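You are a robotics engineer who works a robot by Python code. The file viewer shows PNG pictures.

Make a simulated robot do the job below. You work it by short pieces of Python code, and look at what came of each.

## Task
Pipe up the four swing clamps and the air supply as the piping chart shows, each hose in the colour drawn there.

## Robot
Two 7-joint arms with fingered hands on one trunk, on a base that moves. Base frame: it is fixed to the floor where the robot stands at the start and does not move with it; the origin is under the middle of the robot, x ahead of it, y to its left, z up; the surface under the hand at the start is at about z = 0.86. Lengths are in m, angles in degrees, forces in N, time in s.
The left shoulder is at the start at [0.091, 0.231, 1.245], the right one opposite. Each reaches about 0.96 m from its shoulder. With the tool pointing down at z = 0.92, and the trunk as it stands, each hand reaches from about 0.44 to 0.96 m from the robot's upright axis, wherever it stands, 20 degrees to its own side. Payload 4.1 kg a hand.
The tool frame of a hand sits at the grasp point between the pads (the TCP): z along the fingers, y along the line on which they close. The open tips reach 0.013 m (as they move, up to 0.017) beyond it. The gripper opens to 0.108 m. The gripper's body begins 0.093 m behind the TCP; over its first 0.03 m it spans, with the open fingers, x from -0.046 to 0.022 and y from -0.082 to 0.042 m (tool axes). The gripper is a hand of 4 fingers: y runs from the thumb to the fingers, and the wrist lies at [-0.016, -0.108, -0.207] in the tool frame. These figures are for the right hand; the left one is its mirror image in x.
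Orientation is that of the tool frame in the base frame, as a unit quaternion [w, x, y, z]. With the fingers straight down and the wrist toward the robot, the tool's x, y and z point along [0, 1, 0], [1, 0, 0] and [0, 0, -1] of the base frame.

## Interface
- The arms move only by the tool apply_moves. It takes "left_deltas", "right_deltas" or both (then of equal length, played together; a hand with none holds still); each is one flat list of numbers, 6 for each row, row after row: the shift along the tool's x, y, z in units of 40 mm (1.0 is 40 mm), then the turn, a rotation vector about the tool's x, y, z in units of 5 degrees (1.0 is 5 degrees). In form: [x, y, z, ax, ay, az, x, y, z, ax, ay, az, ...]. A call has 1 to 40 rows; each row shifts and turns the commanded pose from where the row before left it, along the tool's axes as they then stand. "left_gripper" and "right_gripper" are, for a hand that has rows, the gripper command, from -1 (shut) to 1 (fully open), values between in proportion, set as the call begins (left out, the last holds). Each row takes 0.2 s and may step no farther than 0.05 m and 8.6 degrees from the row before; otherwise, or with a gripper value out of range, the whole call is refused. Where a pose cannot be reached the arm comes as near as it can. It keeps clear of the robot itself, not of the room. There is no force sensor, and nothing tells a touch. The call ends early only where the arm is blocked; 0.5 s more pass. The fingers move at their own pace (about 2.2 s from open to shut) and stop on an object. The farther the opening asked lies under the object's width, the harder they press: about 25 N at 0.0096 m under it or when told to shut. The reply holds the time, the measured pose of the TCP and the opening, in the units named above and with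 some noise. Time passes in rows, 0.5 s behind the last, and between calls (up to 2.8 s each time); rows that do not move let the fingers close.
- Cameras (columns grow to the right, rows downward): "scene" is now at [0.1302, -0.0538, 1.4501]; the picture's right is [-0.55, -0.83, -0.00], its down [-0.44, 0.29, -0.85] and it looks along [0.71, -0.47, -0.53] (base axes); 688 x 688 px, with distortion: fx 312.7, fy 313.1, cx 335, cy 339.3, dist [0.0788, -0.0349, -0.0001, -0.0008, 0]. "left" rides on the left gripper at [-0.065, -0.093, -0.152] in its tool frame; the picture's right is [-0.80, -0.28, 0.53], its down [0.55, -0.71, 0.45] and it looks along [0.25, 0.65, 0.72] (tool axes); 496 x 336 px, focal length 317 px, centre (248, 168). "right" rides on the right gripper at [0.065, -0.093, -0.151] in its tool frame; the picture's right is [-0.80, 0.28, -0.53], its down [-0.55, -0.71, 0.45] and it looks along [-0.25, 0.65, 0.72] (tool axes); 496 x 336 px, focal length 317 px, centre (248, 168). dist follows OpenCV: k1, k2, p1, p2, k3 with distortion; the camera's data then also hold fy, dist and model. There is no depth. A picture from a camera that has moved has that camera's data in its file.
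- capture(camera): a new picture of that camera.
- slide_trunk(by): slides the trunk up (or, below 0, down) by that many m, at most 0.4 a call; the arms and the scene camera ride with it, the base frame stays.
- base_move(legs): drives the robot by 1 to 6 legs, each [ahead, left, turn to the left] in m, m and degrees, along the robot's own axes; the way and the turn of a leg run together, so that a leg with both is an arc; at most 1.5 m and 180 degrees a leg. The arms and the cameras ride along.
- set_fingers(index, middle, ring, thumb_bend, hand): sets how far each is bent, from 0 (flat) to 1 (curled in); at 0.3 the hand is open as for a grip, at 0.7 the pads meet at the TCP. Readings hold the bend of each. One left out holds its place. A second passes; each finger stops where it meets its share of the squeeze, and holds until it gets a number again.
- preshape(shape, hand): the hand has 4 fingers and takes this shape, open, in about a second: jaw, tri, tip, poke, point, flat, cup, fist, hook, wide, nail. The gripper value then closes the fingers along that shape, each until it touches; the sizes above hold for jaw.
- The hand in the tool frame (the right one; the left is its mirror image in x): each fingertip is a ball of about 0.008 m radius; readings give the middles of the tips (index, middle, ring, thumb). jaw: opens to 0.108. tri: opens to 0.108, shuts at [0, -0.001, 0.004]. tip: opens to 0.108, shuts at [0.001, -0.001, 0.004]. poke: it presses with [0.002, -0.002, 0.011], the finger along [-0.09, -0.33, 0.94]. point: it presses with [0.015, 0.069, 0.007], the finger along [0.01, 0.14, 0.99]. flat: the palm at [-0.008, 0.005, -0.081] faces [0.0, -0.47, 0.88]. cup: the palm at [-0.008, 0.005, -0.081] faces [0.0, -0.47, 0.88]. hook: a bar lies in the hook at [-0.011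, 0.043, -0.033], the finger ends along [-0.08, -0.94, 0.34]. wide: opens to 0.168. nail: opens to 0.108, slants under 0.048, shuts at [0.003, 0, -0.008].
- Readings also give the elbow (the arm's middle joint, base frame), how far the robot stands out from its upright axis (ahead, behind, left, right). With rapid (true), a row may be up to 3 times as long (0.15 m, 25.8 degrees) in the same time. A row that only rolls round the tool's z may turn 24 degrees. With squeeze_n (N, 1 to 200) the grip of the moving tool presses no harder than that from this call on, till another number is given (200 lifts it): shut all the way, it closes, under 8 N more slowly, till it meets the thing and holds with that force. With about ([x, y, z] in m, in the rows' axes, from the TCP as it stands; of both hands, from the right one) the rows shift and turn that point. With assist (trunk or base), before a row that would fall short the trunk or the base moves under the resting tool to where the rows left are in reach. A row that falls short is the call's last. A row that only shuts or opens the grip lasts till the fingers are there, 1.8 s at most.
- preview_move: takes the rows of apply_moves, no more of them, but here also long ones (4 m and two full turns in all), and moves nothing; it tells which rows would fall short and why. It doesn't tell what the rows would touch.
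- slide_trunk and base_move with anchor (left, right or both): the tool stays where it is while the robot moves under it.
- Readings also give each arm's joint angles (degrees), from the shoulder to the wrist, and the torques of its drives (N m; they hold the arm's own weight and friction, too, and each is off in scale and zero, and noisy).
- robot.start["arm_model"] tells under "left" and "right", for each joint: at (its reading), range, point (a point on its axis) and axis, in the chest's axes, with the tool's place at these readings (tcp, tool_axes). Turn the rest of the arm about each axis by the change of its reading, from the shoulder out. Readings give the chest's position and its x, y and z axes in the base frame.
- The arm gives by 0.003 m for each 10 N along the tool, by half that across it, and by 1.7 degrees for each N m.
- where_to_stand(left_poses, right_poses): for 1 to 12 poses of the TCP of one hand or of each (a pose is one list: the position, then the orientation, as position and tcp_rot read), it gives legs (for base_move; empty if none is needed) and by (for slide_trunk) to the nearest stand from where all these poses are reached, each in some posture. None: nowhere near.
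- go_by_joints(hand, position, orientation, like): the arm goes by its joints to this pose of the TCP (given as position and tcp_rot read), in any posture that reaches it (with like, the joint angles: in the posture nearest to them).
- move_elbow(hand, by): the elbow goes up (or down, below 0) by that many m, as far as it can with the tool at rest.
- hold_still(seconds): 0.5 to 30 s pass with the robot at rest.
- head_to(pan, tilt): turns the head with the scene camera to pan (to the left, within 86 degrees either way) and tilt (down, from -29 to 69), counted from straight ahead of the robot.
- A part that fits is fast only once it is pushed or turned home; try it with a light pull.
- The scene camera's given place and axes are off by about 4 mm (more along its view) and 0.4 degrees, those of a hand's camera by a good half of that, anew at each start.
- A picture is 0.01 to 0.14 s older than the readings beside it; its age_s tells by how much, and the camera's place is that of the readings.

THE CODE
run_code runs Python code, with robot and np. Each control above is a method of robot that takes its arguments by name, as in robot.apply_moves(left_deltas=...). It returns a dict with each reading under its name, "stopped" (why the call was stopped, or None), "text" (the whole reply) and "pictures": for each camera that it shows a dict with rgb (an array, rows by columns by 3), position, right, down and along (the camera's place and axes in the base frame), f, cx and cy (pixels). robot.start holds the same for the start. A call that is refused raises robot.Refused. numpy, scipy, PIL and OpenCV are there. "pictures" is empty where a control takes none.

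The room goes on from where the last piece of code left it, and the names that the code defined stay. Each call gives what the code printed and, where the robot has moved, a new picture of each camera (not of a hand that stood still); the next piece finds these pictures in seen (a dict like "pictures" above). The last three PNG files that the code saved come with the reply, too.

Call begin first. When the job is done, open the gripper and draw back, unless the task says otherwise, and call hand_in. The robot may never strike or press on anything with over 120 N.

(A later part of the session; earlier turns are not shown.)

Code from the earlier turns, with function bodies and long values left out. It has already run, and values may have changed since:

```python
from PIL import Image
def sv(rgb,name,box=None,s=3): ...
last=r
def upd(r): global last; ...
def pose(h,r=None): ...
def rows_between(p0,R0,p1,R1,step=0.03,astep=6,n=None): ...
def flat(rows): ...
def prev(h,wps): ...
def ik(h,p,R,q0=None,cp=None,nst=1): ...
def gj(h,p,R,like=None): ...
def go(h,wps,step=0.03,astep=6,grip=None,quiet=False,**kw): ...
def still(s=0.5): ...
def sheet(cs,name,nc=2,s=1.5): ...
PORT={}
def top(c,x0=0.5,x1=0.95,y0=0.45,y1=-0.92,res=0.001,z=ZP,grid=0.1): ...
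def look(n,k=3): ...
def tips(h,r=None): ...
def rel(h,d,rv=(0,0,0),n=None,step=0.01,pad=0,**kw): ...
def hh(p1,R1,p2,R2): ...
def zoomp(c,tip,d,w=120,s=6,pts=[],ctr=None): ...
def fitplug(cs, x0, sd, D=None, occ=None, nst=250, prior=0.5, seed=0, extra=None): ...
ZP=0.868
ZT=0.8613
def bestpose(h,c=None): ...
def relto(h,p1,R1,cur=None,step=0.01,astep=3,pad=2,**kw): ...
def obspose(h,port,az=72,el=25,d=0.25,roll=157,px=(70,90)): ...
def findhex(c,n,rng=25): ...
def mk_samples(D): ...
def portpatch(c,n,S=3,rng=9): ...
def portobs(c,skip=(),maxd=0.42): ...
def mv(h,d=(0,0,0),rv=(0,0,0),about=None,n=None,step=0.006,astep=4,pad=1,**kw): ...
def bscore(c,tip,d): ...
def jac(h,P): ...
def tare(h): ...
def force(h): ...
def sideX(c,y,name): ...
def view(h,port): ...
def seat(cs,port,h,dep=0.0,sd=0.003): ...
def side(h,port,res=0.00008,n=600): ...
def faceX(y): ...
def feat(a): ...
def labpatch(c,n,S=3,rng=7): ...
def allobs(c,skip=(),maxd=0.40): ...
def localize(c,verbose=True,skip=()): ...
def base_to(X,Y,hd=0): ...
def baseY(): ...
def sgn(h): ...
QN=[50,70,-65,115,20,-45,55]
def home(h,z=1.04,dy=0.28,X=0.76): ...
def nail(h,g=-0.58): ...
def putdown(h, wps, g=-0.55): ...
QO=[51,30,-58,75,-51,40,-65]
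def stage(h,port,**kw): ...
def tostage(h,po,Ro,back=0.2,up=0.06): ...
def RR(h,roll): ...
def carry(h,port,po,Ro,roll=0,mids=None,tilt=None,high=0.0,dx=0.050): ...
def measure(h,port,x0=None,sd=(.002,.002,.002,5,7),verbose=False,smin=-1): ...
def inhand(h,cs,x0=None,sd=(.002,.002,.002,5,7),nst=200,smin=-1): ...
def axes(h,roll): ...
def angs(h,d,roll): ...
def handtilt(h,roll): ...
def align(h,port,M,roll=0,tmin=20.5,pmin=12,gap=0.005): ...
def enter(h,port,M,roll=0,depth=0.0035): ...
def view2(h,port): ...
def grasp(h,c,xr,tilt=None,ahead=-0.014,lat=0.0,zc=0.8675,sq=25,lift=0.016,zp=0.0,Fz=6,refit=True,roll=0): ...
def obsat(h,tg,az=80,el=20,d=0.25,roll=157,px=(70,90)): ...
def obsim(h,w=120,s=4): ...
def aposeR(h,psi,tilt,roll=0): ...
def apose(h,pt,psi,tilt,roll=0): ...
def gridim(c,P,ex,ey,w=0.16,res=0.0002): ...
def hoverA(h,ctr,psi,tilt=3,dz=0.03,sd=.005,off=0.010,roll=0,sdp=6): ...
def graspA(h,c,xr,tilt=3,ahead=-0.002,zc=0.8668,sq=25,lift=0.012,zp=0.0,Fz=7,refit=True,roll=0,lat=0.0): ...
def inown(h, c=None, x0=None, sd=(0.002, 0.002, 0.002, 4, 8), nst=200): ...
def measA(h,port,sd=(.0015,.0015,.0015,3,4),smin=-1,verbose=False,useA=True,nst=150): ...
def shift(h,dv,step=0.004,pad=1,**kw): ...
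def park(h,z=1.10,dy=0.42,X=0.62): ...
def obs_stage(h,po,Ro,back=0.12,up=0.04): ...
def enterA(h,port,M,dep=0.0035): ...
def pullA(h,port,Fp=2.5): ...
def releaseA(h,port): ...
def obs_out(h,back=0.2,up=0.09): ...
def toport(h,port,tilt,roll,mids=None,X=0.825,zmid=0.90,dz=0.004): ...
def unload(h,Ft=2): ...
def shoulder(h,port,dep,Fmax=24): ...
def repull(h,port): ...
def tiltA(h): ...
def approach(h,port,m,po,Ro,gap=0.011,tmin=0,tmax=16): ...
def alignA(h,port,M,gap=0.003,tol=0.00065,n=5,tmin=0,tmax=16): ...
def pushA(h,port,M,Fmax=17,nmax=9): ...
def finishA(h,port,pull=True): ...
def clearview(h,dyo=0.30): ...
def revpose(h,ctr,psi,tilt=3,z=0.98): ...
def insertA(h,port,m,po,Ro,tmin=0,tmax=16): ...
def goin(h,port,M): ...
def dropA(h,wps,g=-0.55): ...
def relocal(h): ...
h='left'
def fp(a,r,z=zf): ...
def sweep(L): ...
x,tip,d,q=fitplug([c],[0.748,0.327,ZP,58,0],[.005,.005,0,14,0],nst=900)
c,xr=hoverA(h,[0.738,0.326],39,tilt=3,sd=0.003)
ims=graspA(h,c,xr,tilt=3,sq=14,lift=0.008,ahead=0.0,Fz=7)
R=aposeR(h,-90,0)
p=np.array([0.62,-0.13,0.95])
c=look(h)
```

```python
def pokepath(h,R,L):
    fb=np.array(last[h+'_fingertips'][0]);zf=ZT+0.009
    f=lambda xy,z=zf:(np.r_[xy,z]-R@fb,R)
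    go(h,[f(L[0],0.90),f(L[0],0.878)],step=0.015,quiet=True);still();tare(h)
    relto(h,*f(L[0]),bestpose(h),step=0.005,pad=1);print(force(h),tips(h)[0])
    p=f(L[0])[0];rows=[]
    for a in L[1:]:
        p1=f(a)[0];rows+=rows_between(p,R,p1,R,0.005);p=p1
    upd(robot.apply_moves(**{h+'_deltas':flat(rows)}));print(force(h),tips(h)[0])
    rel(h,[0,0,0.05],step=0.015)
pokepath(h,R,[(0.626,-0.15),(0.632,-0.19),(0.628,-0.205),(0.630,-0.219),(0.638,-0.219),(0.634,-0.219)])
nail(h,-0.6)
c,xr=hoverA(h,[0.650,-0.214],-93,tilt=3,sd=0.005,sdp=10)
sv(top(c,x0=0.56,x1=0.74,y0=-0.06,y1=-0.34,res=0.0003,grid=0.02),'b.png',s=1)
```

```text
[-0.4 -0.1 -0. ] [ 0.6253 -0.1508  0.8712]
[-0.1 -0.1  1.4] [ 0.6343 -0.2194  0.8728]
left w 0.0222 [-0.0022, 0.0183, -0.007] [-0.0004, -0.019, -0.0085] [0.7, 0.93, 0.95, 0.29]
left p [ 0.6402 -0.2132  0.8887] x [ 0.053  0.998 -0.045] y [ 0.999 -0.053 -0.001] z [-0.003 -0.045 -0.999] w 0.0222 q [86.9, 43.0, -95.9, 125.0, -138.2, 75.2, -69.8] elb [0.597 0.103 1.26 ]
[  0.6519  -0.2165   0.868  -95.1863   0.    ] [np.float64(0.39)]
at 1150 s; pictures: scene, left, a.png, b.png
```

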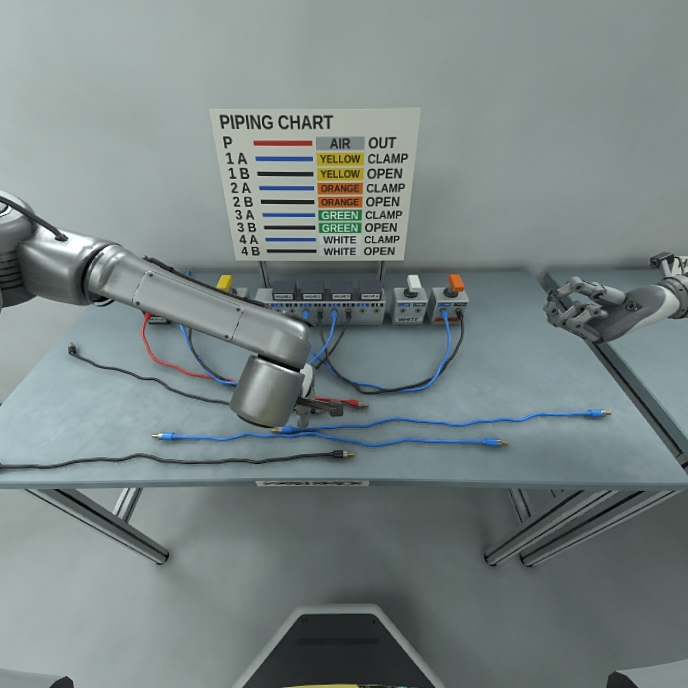

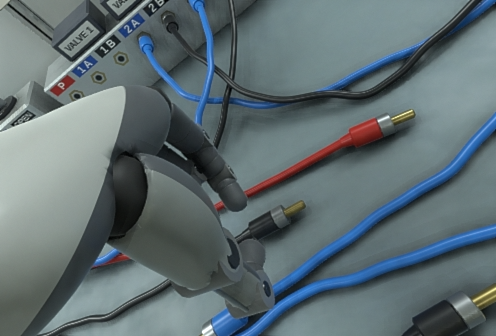

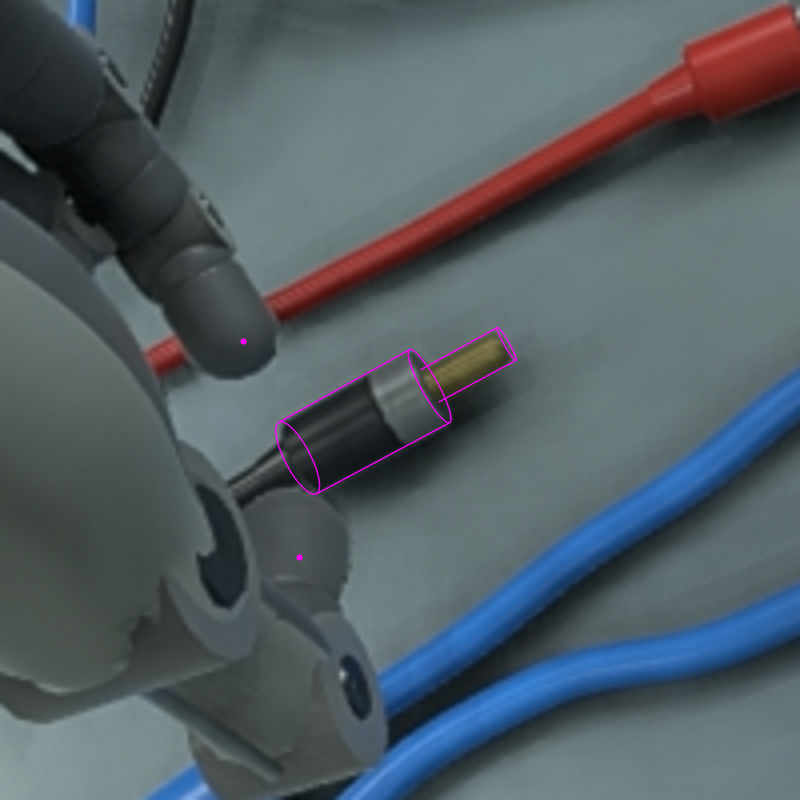

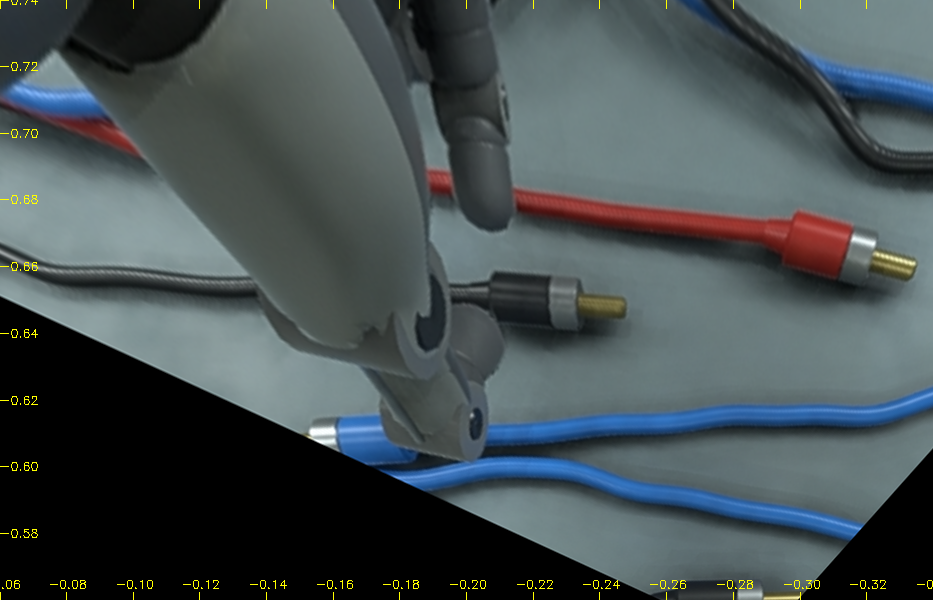

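```python
port='1B';po,Ro=stage(h,port)
print(prev(h,[apose(h,[0.652,-0.216,0.87],-95,3),apose(h,[0.70,-0.19,0.93],-65,4,7),apose(h,[0.78,-0.155,0.94],-20,4,14),apose(h,[0.825,-0.156,0.917],0,5,20),apose(h,[0.90,-0.156,0.911],0,3,20)])['text'])
ims=graspA(h,c,xr,tilt=3,sq=15,lift=0.015,ahead=-0.002,lat=-0.002,Fz=8)
sheet(ims,'a.png',4,1)
m=inown(h)
if last[h+'_grip_width']>0.008: m=toport(h,port,5,20,mids=[(0.69,-0.195,0.925,-68),(0.78,-0.155,0.94,-20)],dz=0.008)
```

```text
obs [ 0.7744 -0.2102  0.974 ] [0.023 0.05  0.132] (np.float64(0.0), array([ 43.,  35., -55.,  80., -52.,  44., -68.]), np.float64(58.0)) 0.075
every row is in reach
left fingertips at the last pose, as now bent (base frame): [[0.791, -0.449, 0.905], [0.775, -0.45, 0.954], [0.759, -0.445, 0.962], [0.777, -0.481, 0.92]]
refit [-0.1 -0.2  0. ] [np.float64(0.36)]
F [-0.3 -0.9 -5.4] [ 0.6514 -0.212   0.8684]
F [-0.7 -1.2 -8.3] [ 0.6525 -0.212   0.8689]
left w 0.0109 [-0.0038, 0.0138, -0.0077] [-0.0025, -0.0128, -0.0088] [0.72, 0.99, 1.0, 0.29]
[ 0.6507 -0.2128  0.8589] idx [ 0.6624 -0.2164  0.8685] th [ 0.6378 -0.2136  0.8679] w 0.0103 [-0.0032, 0.0119, -0.0095] [-0.0025, -0.0128, -0.0088] [16.2  3.6  5.7  1.6  0.1  0.4  0.1]
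[ 0.6521 -0.213   0.8722] idx [ 0.664  -0.2168  0.8802] th [ 0.6392 -0.2138  0.8812] w 0.0086 [-0.0032, 0.0122, -0.0079] [-0.0025, -0.0128, -0.0088] [19.6  5.3  7.6  1.1 -0.3  0.4  0.2]
t 1162.2 w 0.0086 psi -94.3 pit -2.2 [0.34] s 0.0332 axis off(tool) [-0.1  0.4 -1.1] rel pitch -5.3 yaw 0.8
left p [ 0.8218 -0.1568  0.9107] x [-0.996 -0.028 -0.086] y [ 0.002  0.941 -0.339] z [ 0.091 -0.337 -0.937] w 0.0089 q [81.5, 38.0, -81.7, 74.1, -102.8, 90.1, -34.9] elb [0.605 0.083 1.22 ]
left [('P', 0.85, 0.1), ('1A', 0.89, 0.1), ('1B', 0.92, 0.3), ('LP', 0.88, 0.4), ('L1A', 0.85, 0.3), ('L1B', 0.91, 0.2), ('L2A', 0.89, 0.2)] [-0.3 -1.1 -0.1 -0.6 -2.8 -0.5]
t 1168.6 w 0.0089 psi -0.4 pit -1.5 [0.43] s 0.0334 axis off(tool) [-0.1  0.1 -0.4] rel pitch -6.8 yaw 0.3
at 1169 s; pictures: scene, left, a.png, b.png
```

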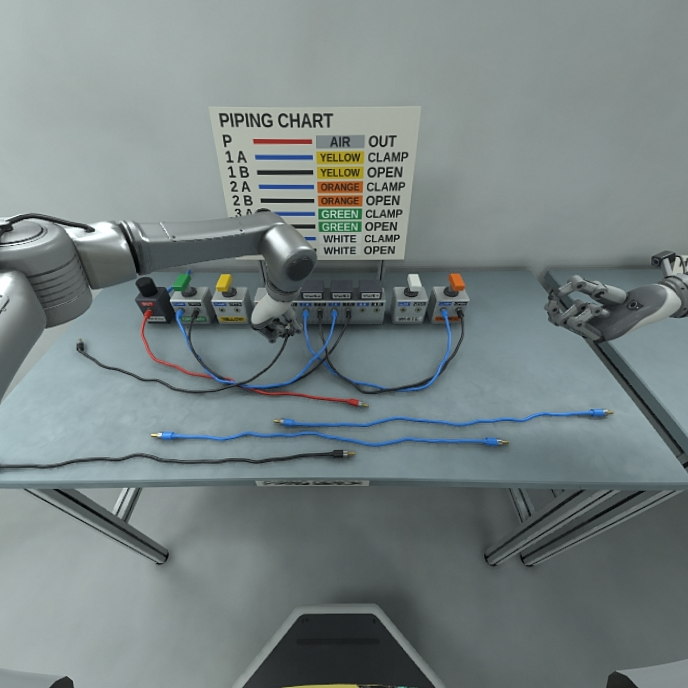

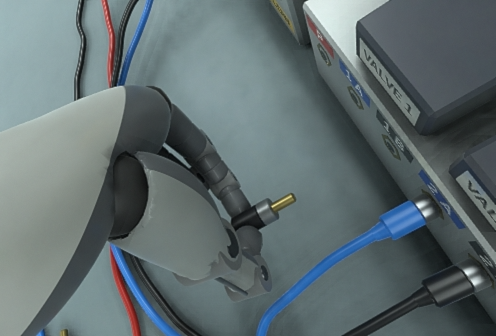

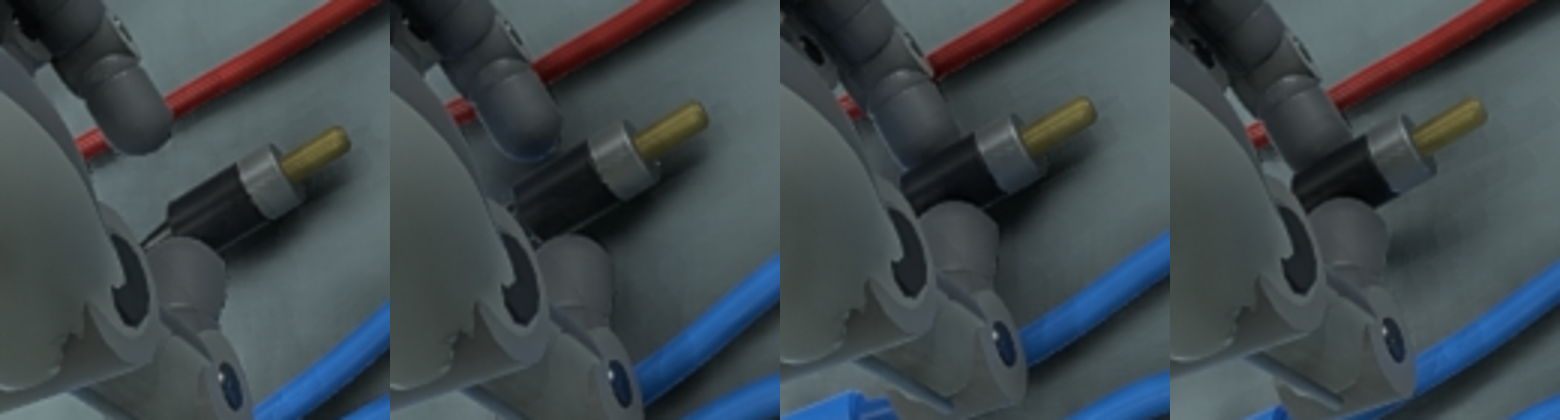

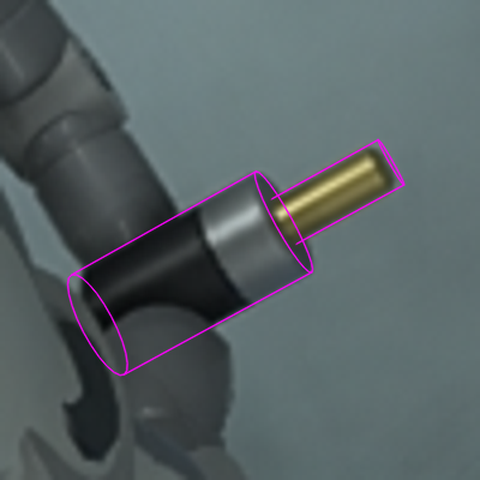

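```python
m=relocal(h)
M=insertA(h,port,m,po,Ro,tmin=2)
```

```text
left [('P', 0.84, 0.1), ('1A', 0.89, 0.2), ('1B', 0.92, 0.2), ('LP', 0.87, 0.1), ('L1A', 0.85, 0.2), ('L1B', 0.9, 0.2), ('L2A', 0.89, 0.3)] [-0.4 -1.  -0.1 -0.5 -3.1 -0.8]
t 1168.6 w 0.0089 psi -3.3 pit 2.2 [0.44] s 0.0338 axis off(tool) [0.  0.1 0.2] rel pitch -4.4 yaw -3.6
t 1177.6 w 0.0081 ERR [-12.9   2.1  -0.7] psi 0.6 pit -1.1 [0.38 0.4 ] s 0.0334 off [0.2 0.9 2.2] rel p -5.3 y -2.2 lm 7
t 1181.9 w 0.0081 ERR [-8.  -2.4 -1.1] psi -0.4 pit 1.0 [0.38 0.32] s 0.0335 off [0.2 0.7 2.7] rel p -5.2 y -3.4 lm 6
t 1185.8 w 0.0082 ERR [-2.5 -0.8 -0.3] psi -0.3 pit 0.7 [0.36 0.41] s 0.0336 off [0.3 0.6 3.8] rel p -5.4 y -3.2 lm 6
t 1189.1 w 0.0077 ERR [-3.2 -0.7 -0.2] psi -0.3 pit 1.7 [0.37 0.43] s 0.0335 off [0.2 0.5 3.5] rel p -4.3 y -3.5 lm 6
t 1192.4 w 0.0077 ERR [-3.6 -0.1  0.8] psi -0.6 pit 1.1 [0.37 0.38] s 0.0335 off [0.3 0.8 4.2] rel p -5.0 y -3.7 lm 5
t 1196.0 w 0.0077 ERR [-2.1 -1.1 -0.6] psi -1.2 pit 1.5 [0.33 0.43] s 0.0339 off [0.3 0.7 4.2] rel p -4.9 y -4.3 lm 6
tilt 4.7
not aligned
at 1197 s; pictures: scene, right, left, a.png
```

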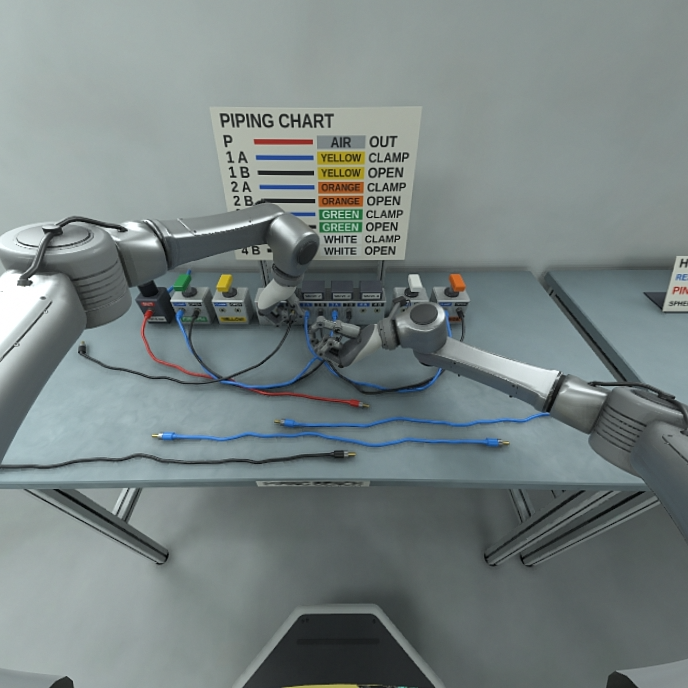

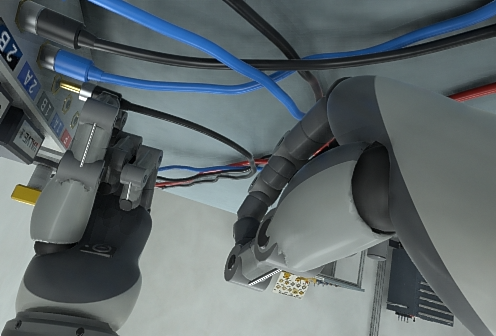

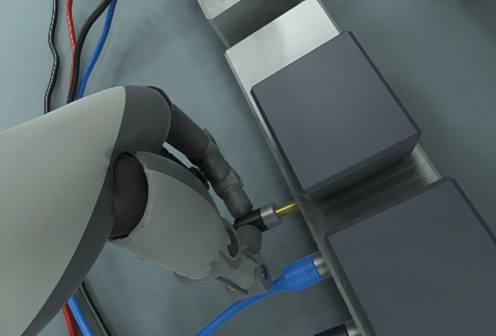

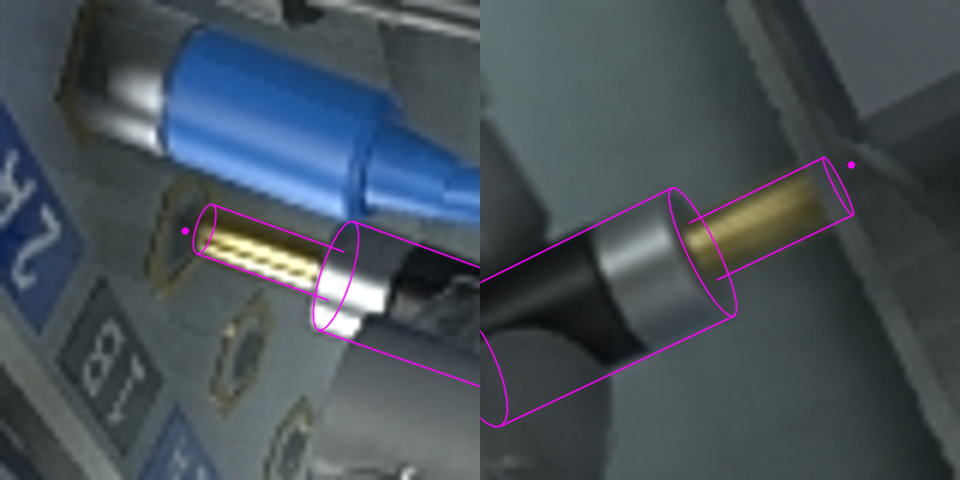

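```python
M=goin(h,port,M)
```

```text
enter F [ 2.3 -1.3  0.7] [5.5 1.7 1.5]
t 1200.3 w 0.0073 ERR [ 2.6  1.6 -0.6] psi -0.9 pit 2.3 [0.32 0.35] s 0.0336 off [0.2 0.5 3.9] rel p -4.0 y -4.4 lm 3
 push F [ 3.9 -0.   0.4] to go 7.9 [3.6 4. ] 0.0065
 push F [ 7.  -0.3 -0. ] to go 7.3 [1.9 4.4] 0.0062
 push F [11.4 -0.7 -0.9] to go 4.0 [3.  3.8] 0.0062
 push F [10.9 -0.3 -0.7] to go 0.7 [1.5 3. ] 0.0064
 push F [13.2 -0.7 -1.6] to go -0.7 [1.5 5. ] 0.0064
 push F [18.6 -0.  -2.4] to go -1.0 [1.6 5.1] 0.0064
at 1210 s; pictures: scene, left, a.png, b.png
```

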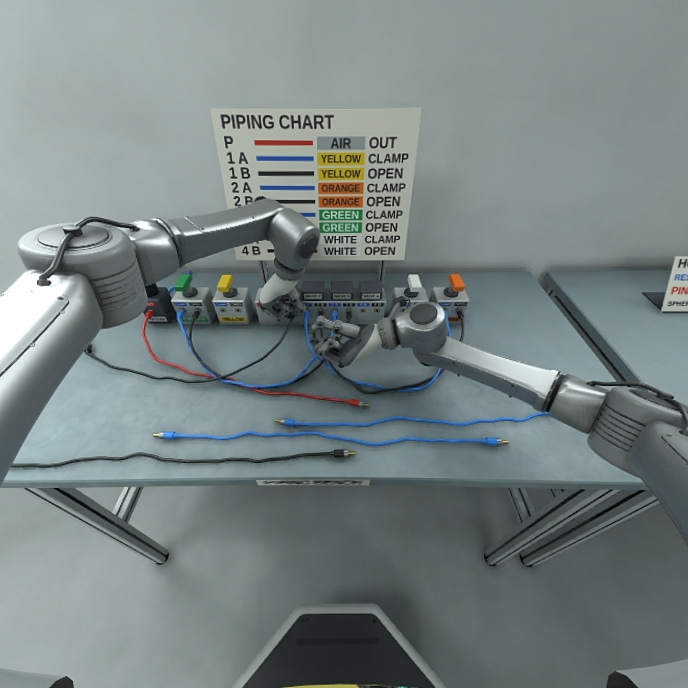

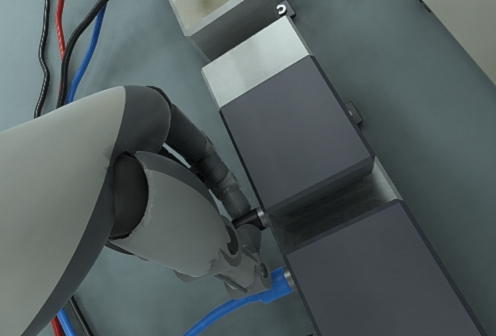

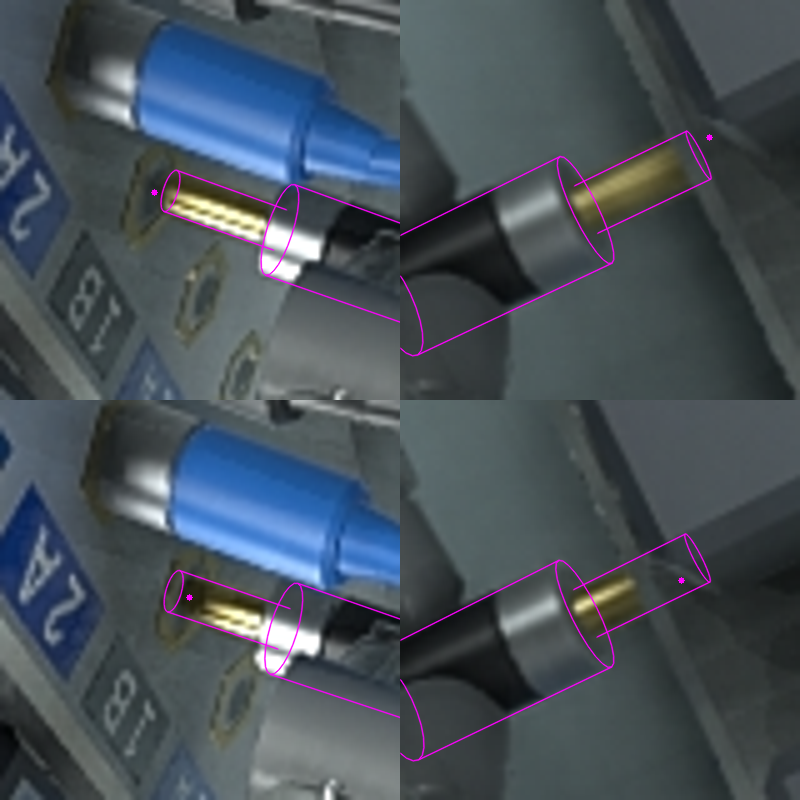

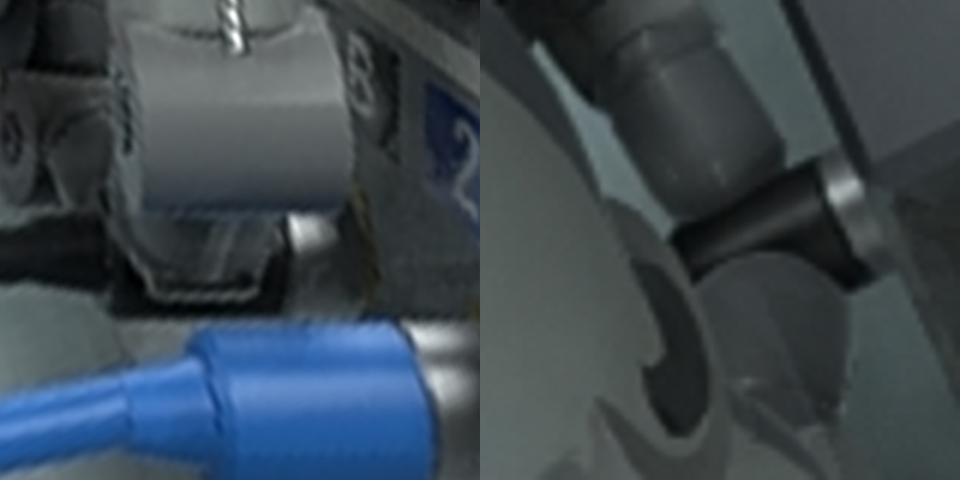

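```python
finishA(h,port);c=clearview(h,dyo=0.3)
```

```text
pull F [11.   0.1 -2.3] [-0.  0.  0.]
 pull F [-0.3  0.7 -2.4] [-0.4  0.2  0. ]
 pull F [-5.1  1.3 -2.5] [-1.7  0.5 -1.7]
held True
left w 0.021 [-0.002, 0.018, -0.007] [-0.0001, -0.0198, -0.0093] [0.71, 0.94, 0.95, 0.3]
gap -0.1 mm psi 0.5 pit 2.0 [0.46] [-17.1  -0.1  -0.8]
left p [0.7193 0.085  1.0799] x [0.407 0.907 0.105] y [ 0.876 -0.421  0.237] z [ 0.259 -0.005 -0.966] w 0.0206 q [21.3, 90.3, -20.3, 134.8, 57.6, -47.5, 37.0] elb [0.297 0.347 1.228]
at 1231 s; pictures: scene, right, left, a.png, b.png
```

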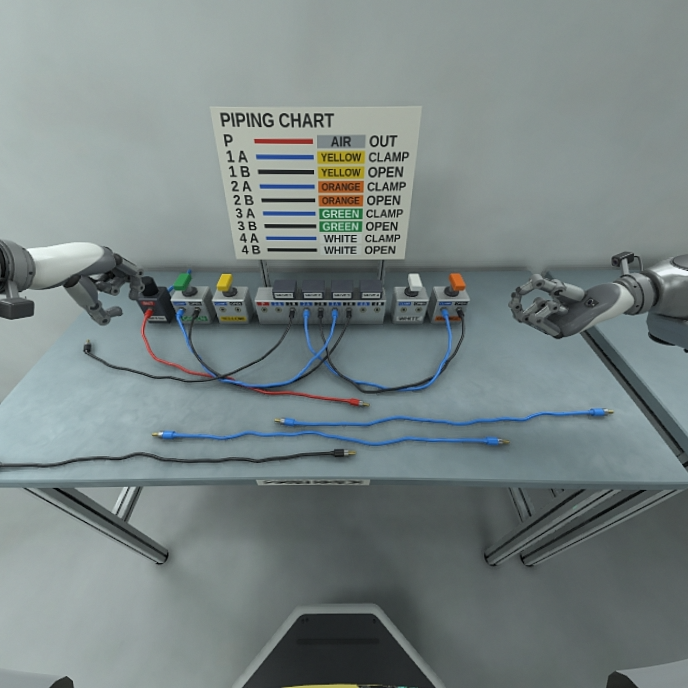

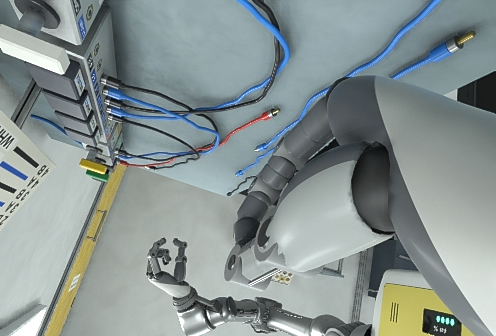

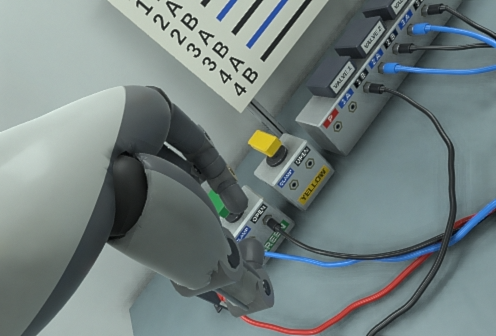

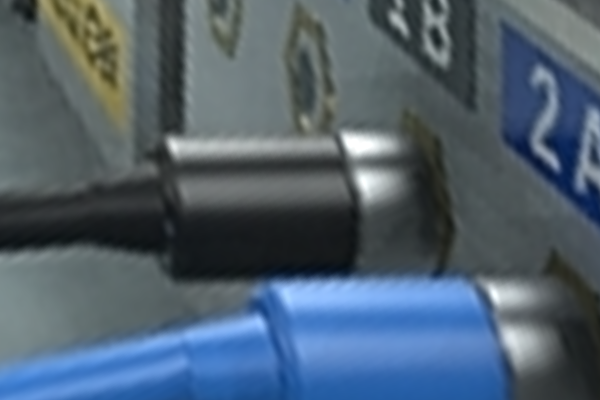

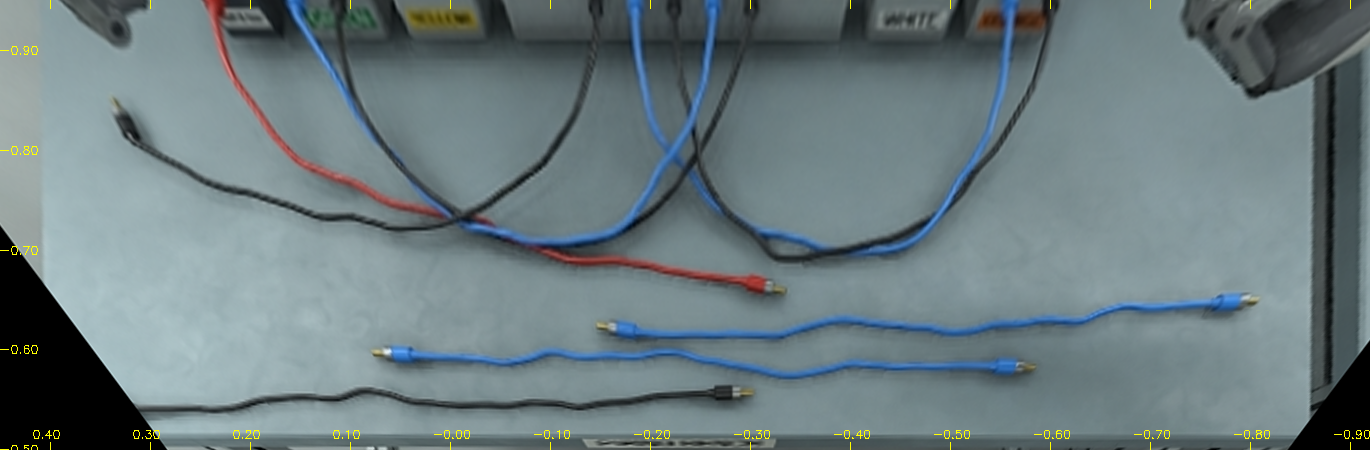

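```python
h='left';QB=[87,43,-96,125,-138,75,-70]
for by in (-0.276,-0.34,-0.40):
    cp=[0.15,by,1.224];out=[]
    for pt,psi,roll in (([0.582,-0.555,0.868],-90,0),([0.582,-0.555,0.96],-90,0),([0.72,-0.3,0.95],-50,8),([0.825,-0.12,0.915],0,20),([0.9,-0.12,0.911],0,20)):
        k=ik(h,*apose(h,pt,psi,3,roll),q0=QB,cp=cp);out.append((float(k[0]),float(k[2])))
        if psi==-90: print(k[1],k[3])
    po,Ro=obspose(h,'1A',az=72,el=20,d=0.26);k=ik('right',po,Ro,q0=QO,cp=cp);print(by,out,'obs',k[0],k[2])
```

```text
[  97.  -10.  -94.   76. -123.   78.  -64.] [ 0.56 -0.25  1.23]
[ 114.   -6.  -95.   80. -108.   73.  -63.] [ 0.55 -0.25  1.33]
-0.276 [(0.0, 13.0), (0.0, 17.0), (0.0, 37.0), (0.0, 36.0), (0.0, 35.0)] obs 0.0 53.0
[  91.   -1.  -92.   90. -130.   84.  -62.] [ 0.59 -0.25  1.21]
[ 112.    2.  -96.   93. -111.   74.  -58.] [ 0.57 -0.27  1.34]
-0.34 [(0.0, 22.0), (0.0, 25.0), (0.0, 39.0), (0.0, 37.0), (0.0, 36.0)] obs 0.0 47.0
[  88.    7.  -92.  101. -133.   87.  -60.] [ 0.61 -0.25  1.2 ]
[ 110.   10.  -96.  104. -115.   77.  -54.] [ 0.59 -0.28  1.35]
-0.4 [(0.0, 28.0), (0.0, 33.0), (0.0, 39.0), (0.0, 38.0), (0.0, 37.0)] obs 0.0 41.0
at 1231 s; pictures: none, as the robot has not moved
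```

```python
base_to(0.15,-0.35)
go('right',[(np.array([0.78,-0.72,1.10]),None)],step=0.04,quiet=True)
def natpose(h,ctr,psi,tilt=3,z=0.97):
    p,R=apose(h,[ctr[0],ctr[1],z],psi,tilt);k=ik(h,p,R,q0=QB);print(k,hh(p,R,*pose('right')) if h=='left' else hh(*pose('left'),p,R))
    if k[0]<1 and k[2]>6: return gj(h,p,R,like=k[1])
    print('NOT MOVED')
port='1A'
natpose(h,[0.62,-0.35],-90,z=1.0);nail(h)
c,xr=hoverA(h,[0.582,-0.555],-92,tilt=3,sd=0.006)
po,Ro=stage(h,port)
if c is not None: print(prev(h,[apose(h,[0.582,-0.555,0.87],-92,3),apose(h,[0.61,-0.42,0.93],-88,3,4),apose(h,[0.68,-0.25,0.96],-65,4,8),apose(h,[0.78,-0.13,0.95],-20,4,14),apose(h,[0.825,-0.12,0.917],0,5,20),apose(h,[0.90,-0.12,0.911],0,3,20)])['text'])
```

```text
base [ 0.1494 -0.3492] 0.5
(np.float64(0.0), array([ 107.,   36.,  -96.,  123., -119.,   75.,  -62.]), np.float64(21.0), array([ 0.59, -0.05,  1.37])) 0.37
left p [ 0.6205 -0.347   0.9914] x [-0.     0.999 -0.048] y [1.    0.001 0.003] z [ 0.003 -0.048 -0.999] w 0.0206 q [106.6, 37.3, -94.5, 124.2, -118.5, 76.4, -62.7] elb [ 0.595 -0.047  1.368]
left w 0.0218 [-0.0022, 0.0191, -0.0071] [0.0002, -0.02, -0.009] [0.7, 0.93, 0.95, 0.29]
left p [ 0.5731 -0.5537  0.8896] x [ 0.035  0.998 -0.052] y [ 0.999 -0.036 -0.005] z [-0.007 -0.051 -0.999] w 0.0219 q [103.5, 0.9, -94.8, 96.0, -120.8, 78.7, -56.6] elb [ 0.59  -0.268  1.275]
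[  0.585   -0.5564   0.868  -91.3611   0.    ] [np.float64(0.38)]
obs [ 0.7745 -0.1742  0.974 ] [0.023 0.05  0.132] (np.float64(0.0), array([ 51.,  25., -61.,  74., -53.,  36., -64.]), np.float64(48.0)) 0.078
every row is in reach
left fingertips at the last pose, as now bent (base frame): [[0.804, -0.416, 0.903], [0.789, -0.418, 0.952], [0.771, -0.412, 0.961], [0.789, -0.449, 0.919]]
at 1247 s; pictures: scene, right, left, a.png
```

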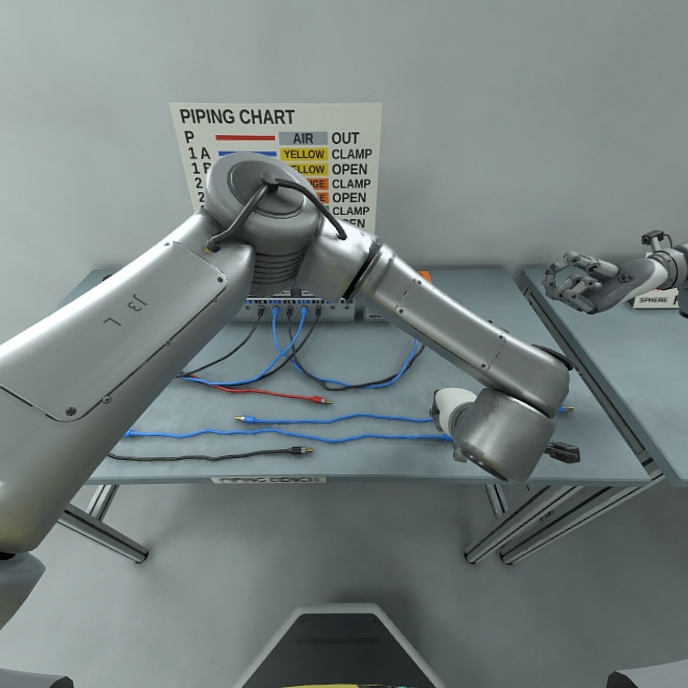

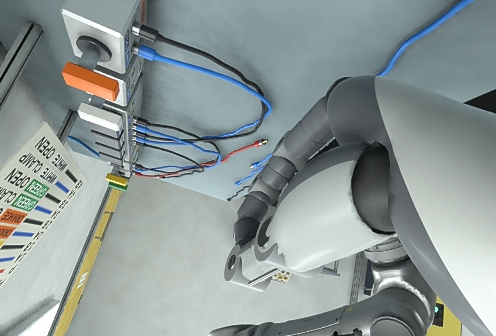

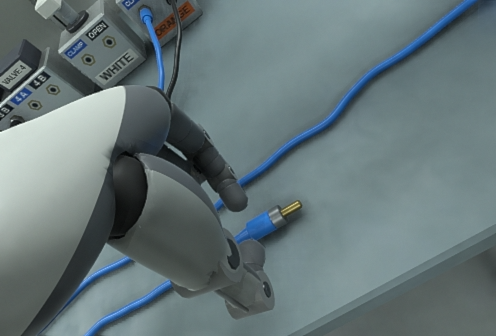

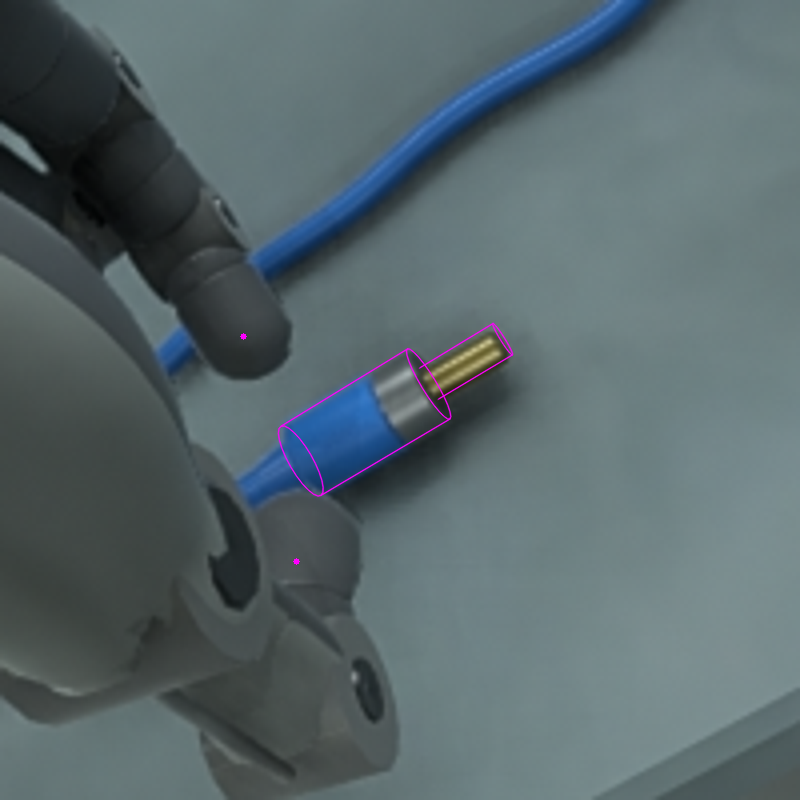

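```python
ims=graspA(h,c,xr,tilt=3,sq=14,lift=0.015,ahead=-0.002,Fz=9)
sheet(ims,'a.png',4,1)
if last[h+'_grip_width']>0.008:
    go(h,[apose(h,[0.66,-0.47,0.95],-80,3,3),apose(h,[0.74,-0.30,0.98],-65,4,6)],step=0.03,quiet=True);print(last[h+'_grip_width'])
    c=look('scene',1);Image.fromarray(top(c)).save('b.png')
```

```text
refit [-0.1 -0.4  0. ] [np.float64(0.38)]
F [-1.3  1.  -5.2] [ 0.5845 -0.552   0.8686]
F [-0.6  2.6 -7.5] [ 0.5848 -0.5524  0.8687]
F [ -0.2   0.  -12.8] [ 0.5845 -0.5522  0.8687]
left w 0.0146 [-0.003, 0.0128, -0.0089] [-0.0005, -0.0134, -0.0099] [0.72, 0.96, 0.97, 0.31]
[ 0.5876 -0.5517  0.8584] idx [ 0.5988 -0.5538  0.8669] th [ 0.5753 -0.552   0.8677] w 0.0138 [-0.0023, 0.0113, -0.0083] [-0.0012, -0.0122, -0.0093] [15.1  5.2  6.3  0.5  0.3  0.4  0.1]
[ 0.5859 -0.5498  0.8724] idx [ 0.5971 -0.5519  0.8809] th [ 0.5736 -0.5501  0.8817] w 0.0119 [-0.0023, 0.0113, -0.0083] [-0.0012, -0.0122, -0.0093] [16.7  6.8  7.3 -0.6 -0.4  0.8  0.2]
0.0118
at 1265 s; pictures: scene, left, a.png, b.png
```

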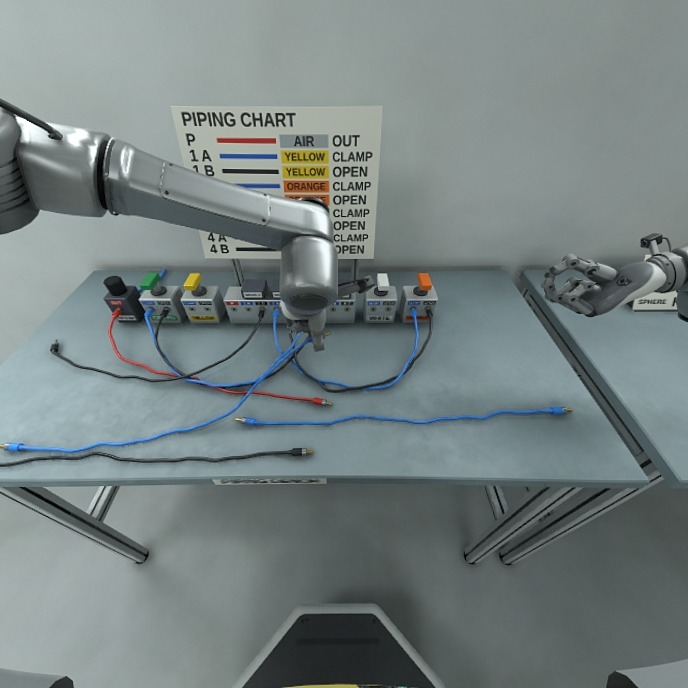

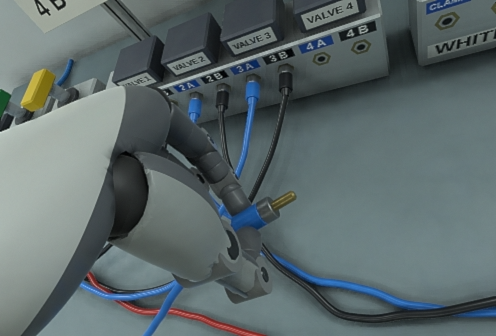

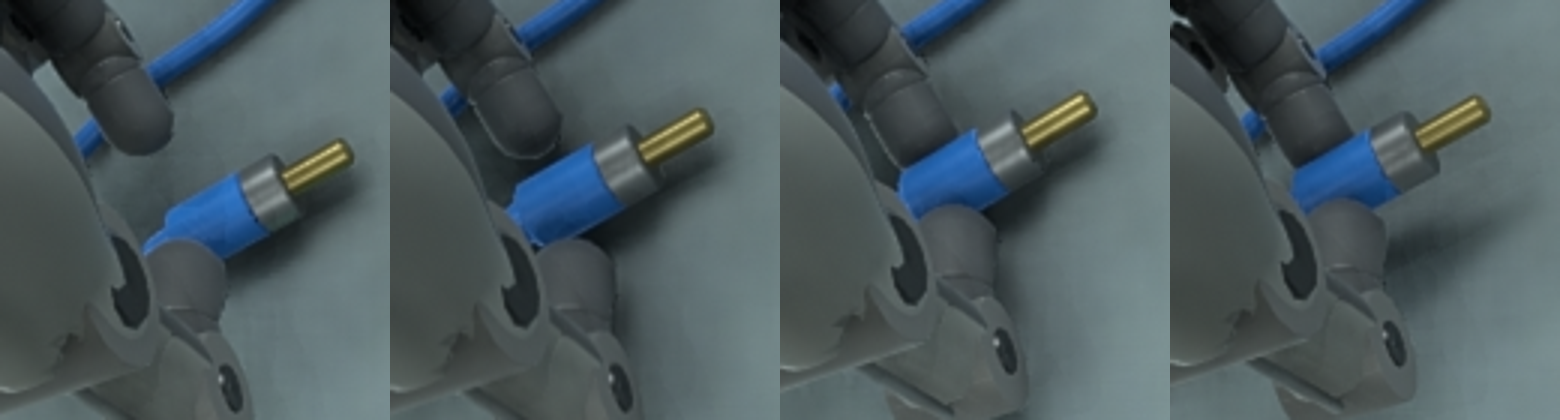

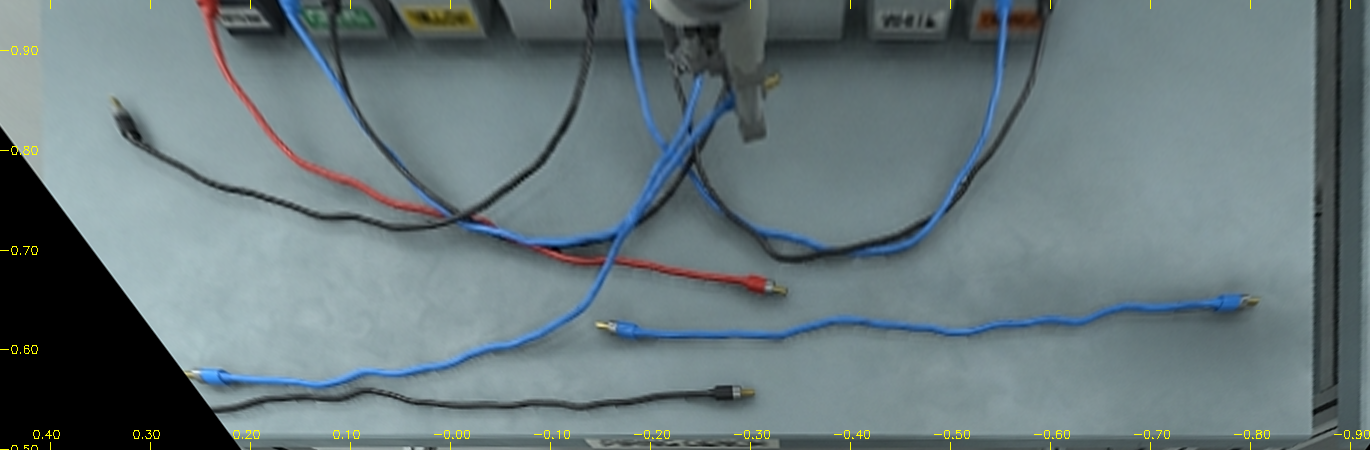

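```python
def alignA(h,port,M,gap=0.003,tol=0.00085,n=4,tmin=0,tmax=16):
    P=PORT[port]
    for i in range(n):
        x,tip,d=M[:3];e=P+[-gap,0,0]-tip;rv=np.zeros(3)
        if i and np.abs(e[1:]).max()<tol and abs(e[0])<0.0028: break
        if i: e=e*[0.7,0.65,0.65]
        else:
            t=tiltA(h);dp=np.clip(x[4]-0.5,t-tmax,t-tmin);rv=np.array([0,dp*(abs(dp)>2.2),-np.clip(x[3],-6,6)*0.8*(abs(x[3])>2)])
            if np.abs(e[1:]).max()>0.003 or rv.any(): e[0]-=0.002
        mv(h,e,rv,about=tip,step=0.004,pad=2);M=measA(h,port,nst=30,sd=(.001,.001,.001,2,3))
    print('tilt %.1f'%tiltA(h));return M
m=toport(h,port,5,20,mids=[(0.81,-0.16,0.96,-25)],dz=0.012)
if m is not None:
    m=relocal(h);M=insertA(h,port,m,po,Ro,tmin=2)
```

```text
left p [ 0.8222 -0.1233  0.9131] x [-0.996 -0.031 -0.078] y [-0.003  0.94  -0.342] z [ 0.084 -0.341 -0.936] w 0.0114 q [87.1, 50.2, -96.9, 77.6, -93.5, 78.1, -41.9] elb [0.576 0.072 1.27 ]
left [('P', 0.88, 0.1), ('1A', 0.9, 0.1), ('YO', 0.79, 0.0), ('LP', 0.89, 0.3), ('L1A', 0.87, 0.3), ('L1B', 0.91, 0.1), ('NYr', 0.86, 0.5)] [-0.  -1.8  0.5 -0.5 -1.  -1.9]
t 1269.8 w 0.0114 psi 0.8 pit 1.9 [0.45] s 0.0352 axis off(tool) [-0.   0.5 -0.9] rel pitch -2.7 yaw -0.2
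left [('P', 0.88, 0.1), ('1A', 0.9, 0.2), ('YO', 0.89, 0.1), ('LP', 0.89, 0.4), ('L1A', 0.87, 0.2), ('L1B', 0.92, 0.2), ('NYr', 0.85, 0.5)] [-0.  -1.6  0.2 -0.2 -1.7 -2. ]
t 1269.8 w 0.0114 psi 0.5 pit 1.8 [0.45] s 0.0353 axis off(tool) [-0.1  0.4 -1.3] rel pitch -3.0 yaw -0.4
t 1280.4 w 0.0100 ERR [-11.5  -1.5   1.2] psi -1.9 pit 2.6 [0.38 0.46] s 0.0339 off [-0.   0.2  0.2] rel p -1.9 y -3.4 lm 7
t 1284.7 w 0.0099 ERR [-3.2  2.  -1.4] psi -2.2 pit 2.3 [0.37 0.46] s 0.0340 off [-0.   0.7  0.9] rel p -2.4 y -3.4 lm 6
t 1288.3 w 0.0085 ERR [-3.1  0.1 -1.2] psi -1.0 pit 2.8 [0.37 0.44] s 0.0343 off [-0.   1.1  0.7] rel p -1.4 y -2.5 lm 5
t 1291.9 w 0.0085 ERR [-3.2 -0.2 -0.6] psi -1.5 pit 2.2 [0.37 0.42] s 0.0335 off [-0.   1.7  1.6] rel p -2.2 y -2.8 lm 6
tilt 3.2
enter F [ 1.9  0.4 -1.5] [ 6.7  0.  -0.1]
t 1296.0 w 0.0085 ERR [ 3.2  0.9 -0.3] psi -0.2 pit 1.5 [0.33 0.39] s 0.0340 off [0.  1.3 1.8] rel p -2.4 y -1.2 lm 2
 push F [ 4.4 -1.4 -0.1] to go 7.0 [1.4 0.3] 0.0092
 push F [ 7.3 -1.  -1.2] to go 4.9 [0.9 1.2] 0.0091
 push F [11.5 -0.9 -1.6] to go 3.4 [1.1 0.4] 0.0084
 push F [10.8 -1.3 -0.1] to go 0.7 [1.  1.1] 0.0094
 push F [13.2 -1.2 -1.4] to go -2.3 [1.1 0.3] 0.0093
 push F [19.  -1.4 -2.9] to go -2.9 [1.  0.8] 0.009
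at 1305 s; pictures: scene, right, left, a.png, b.png
```

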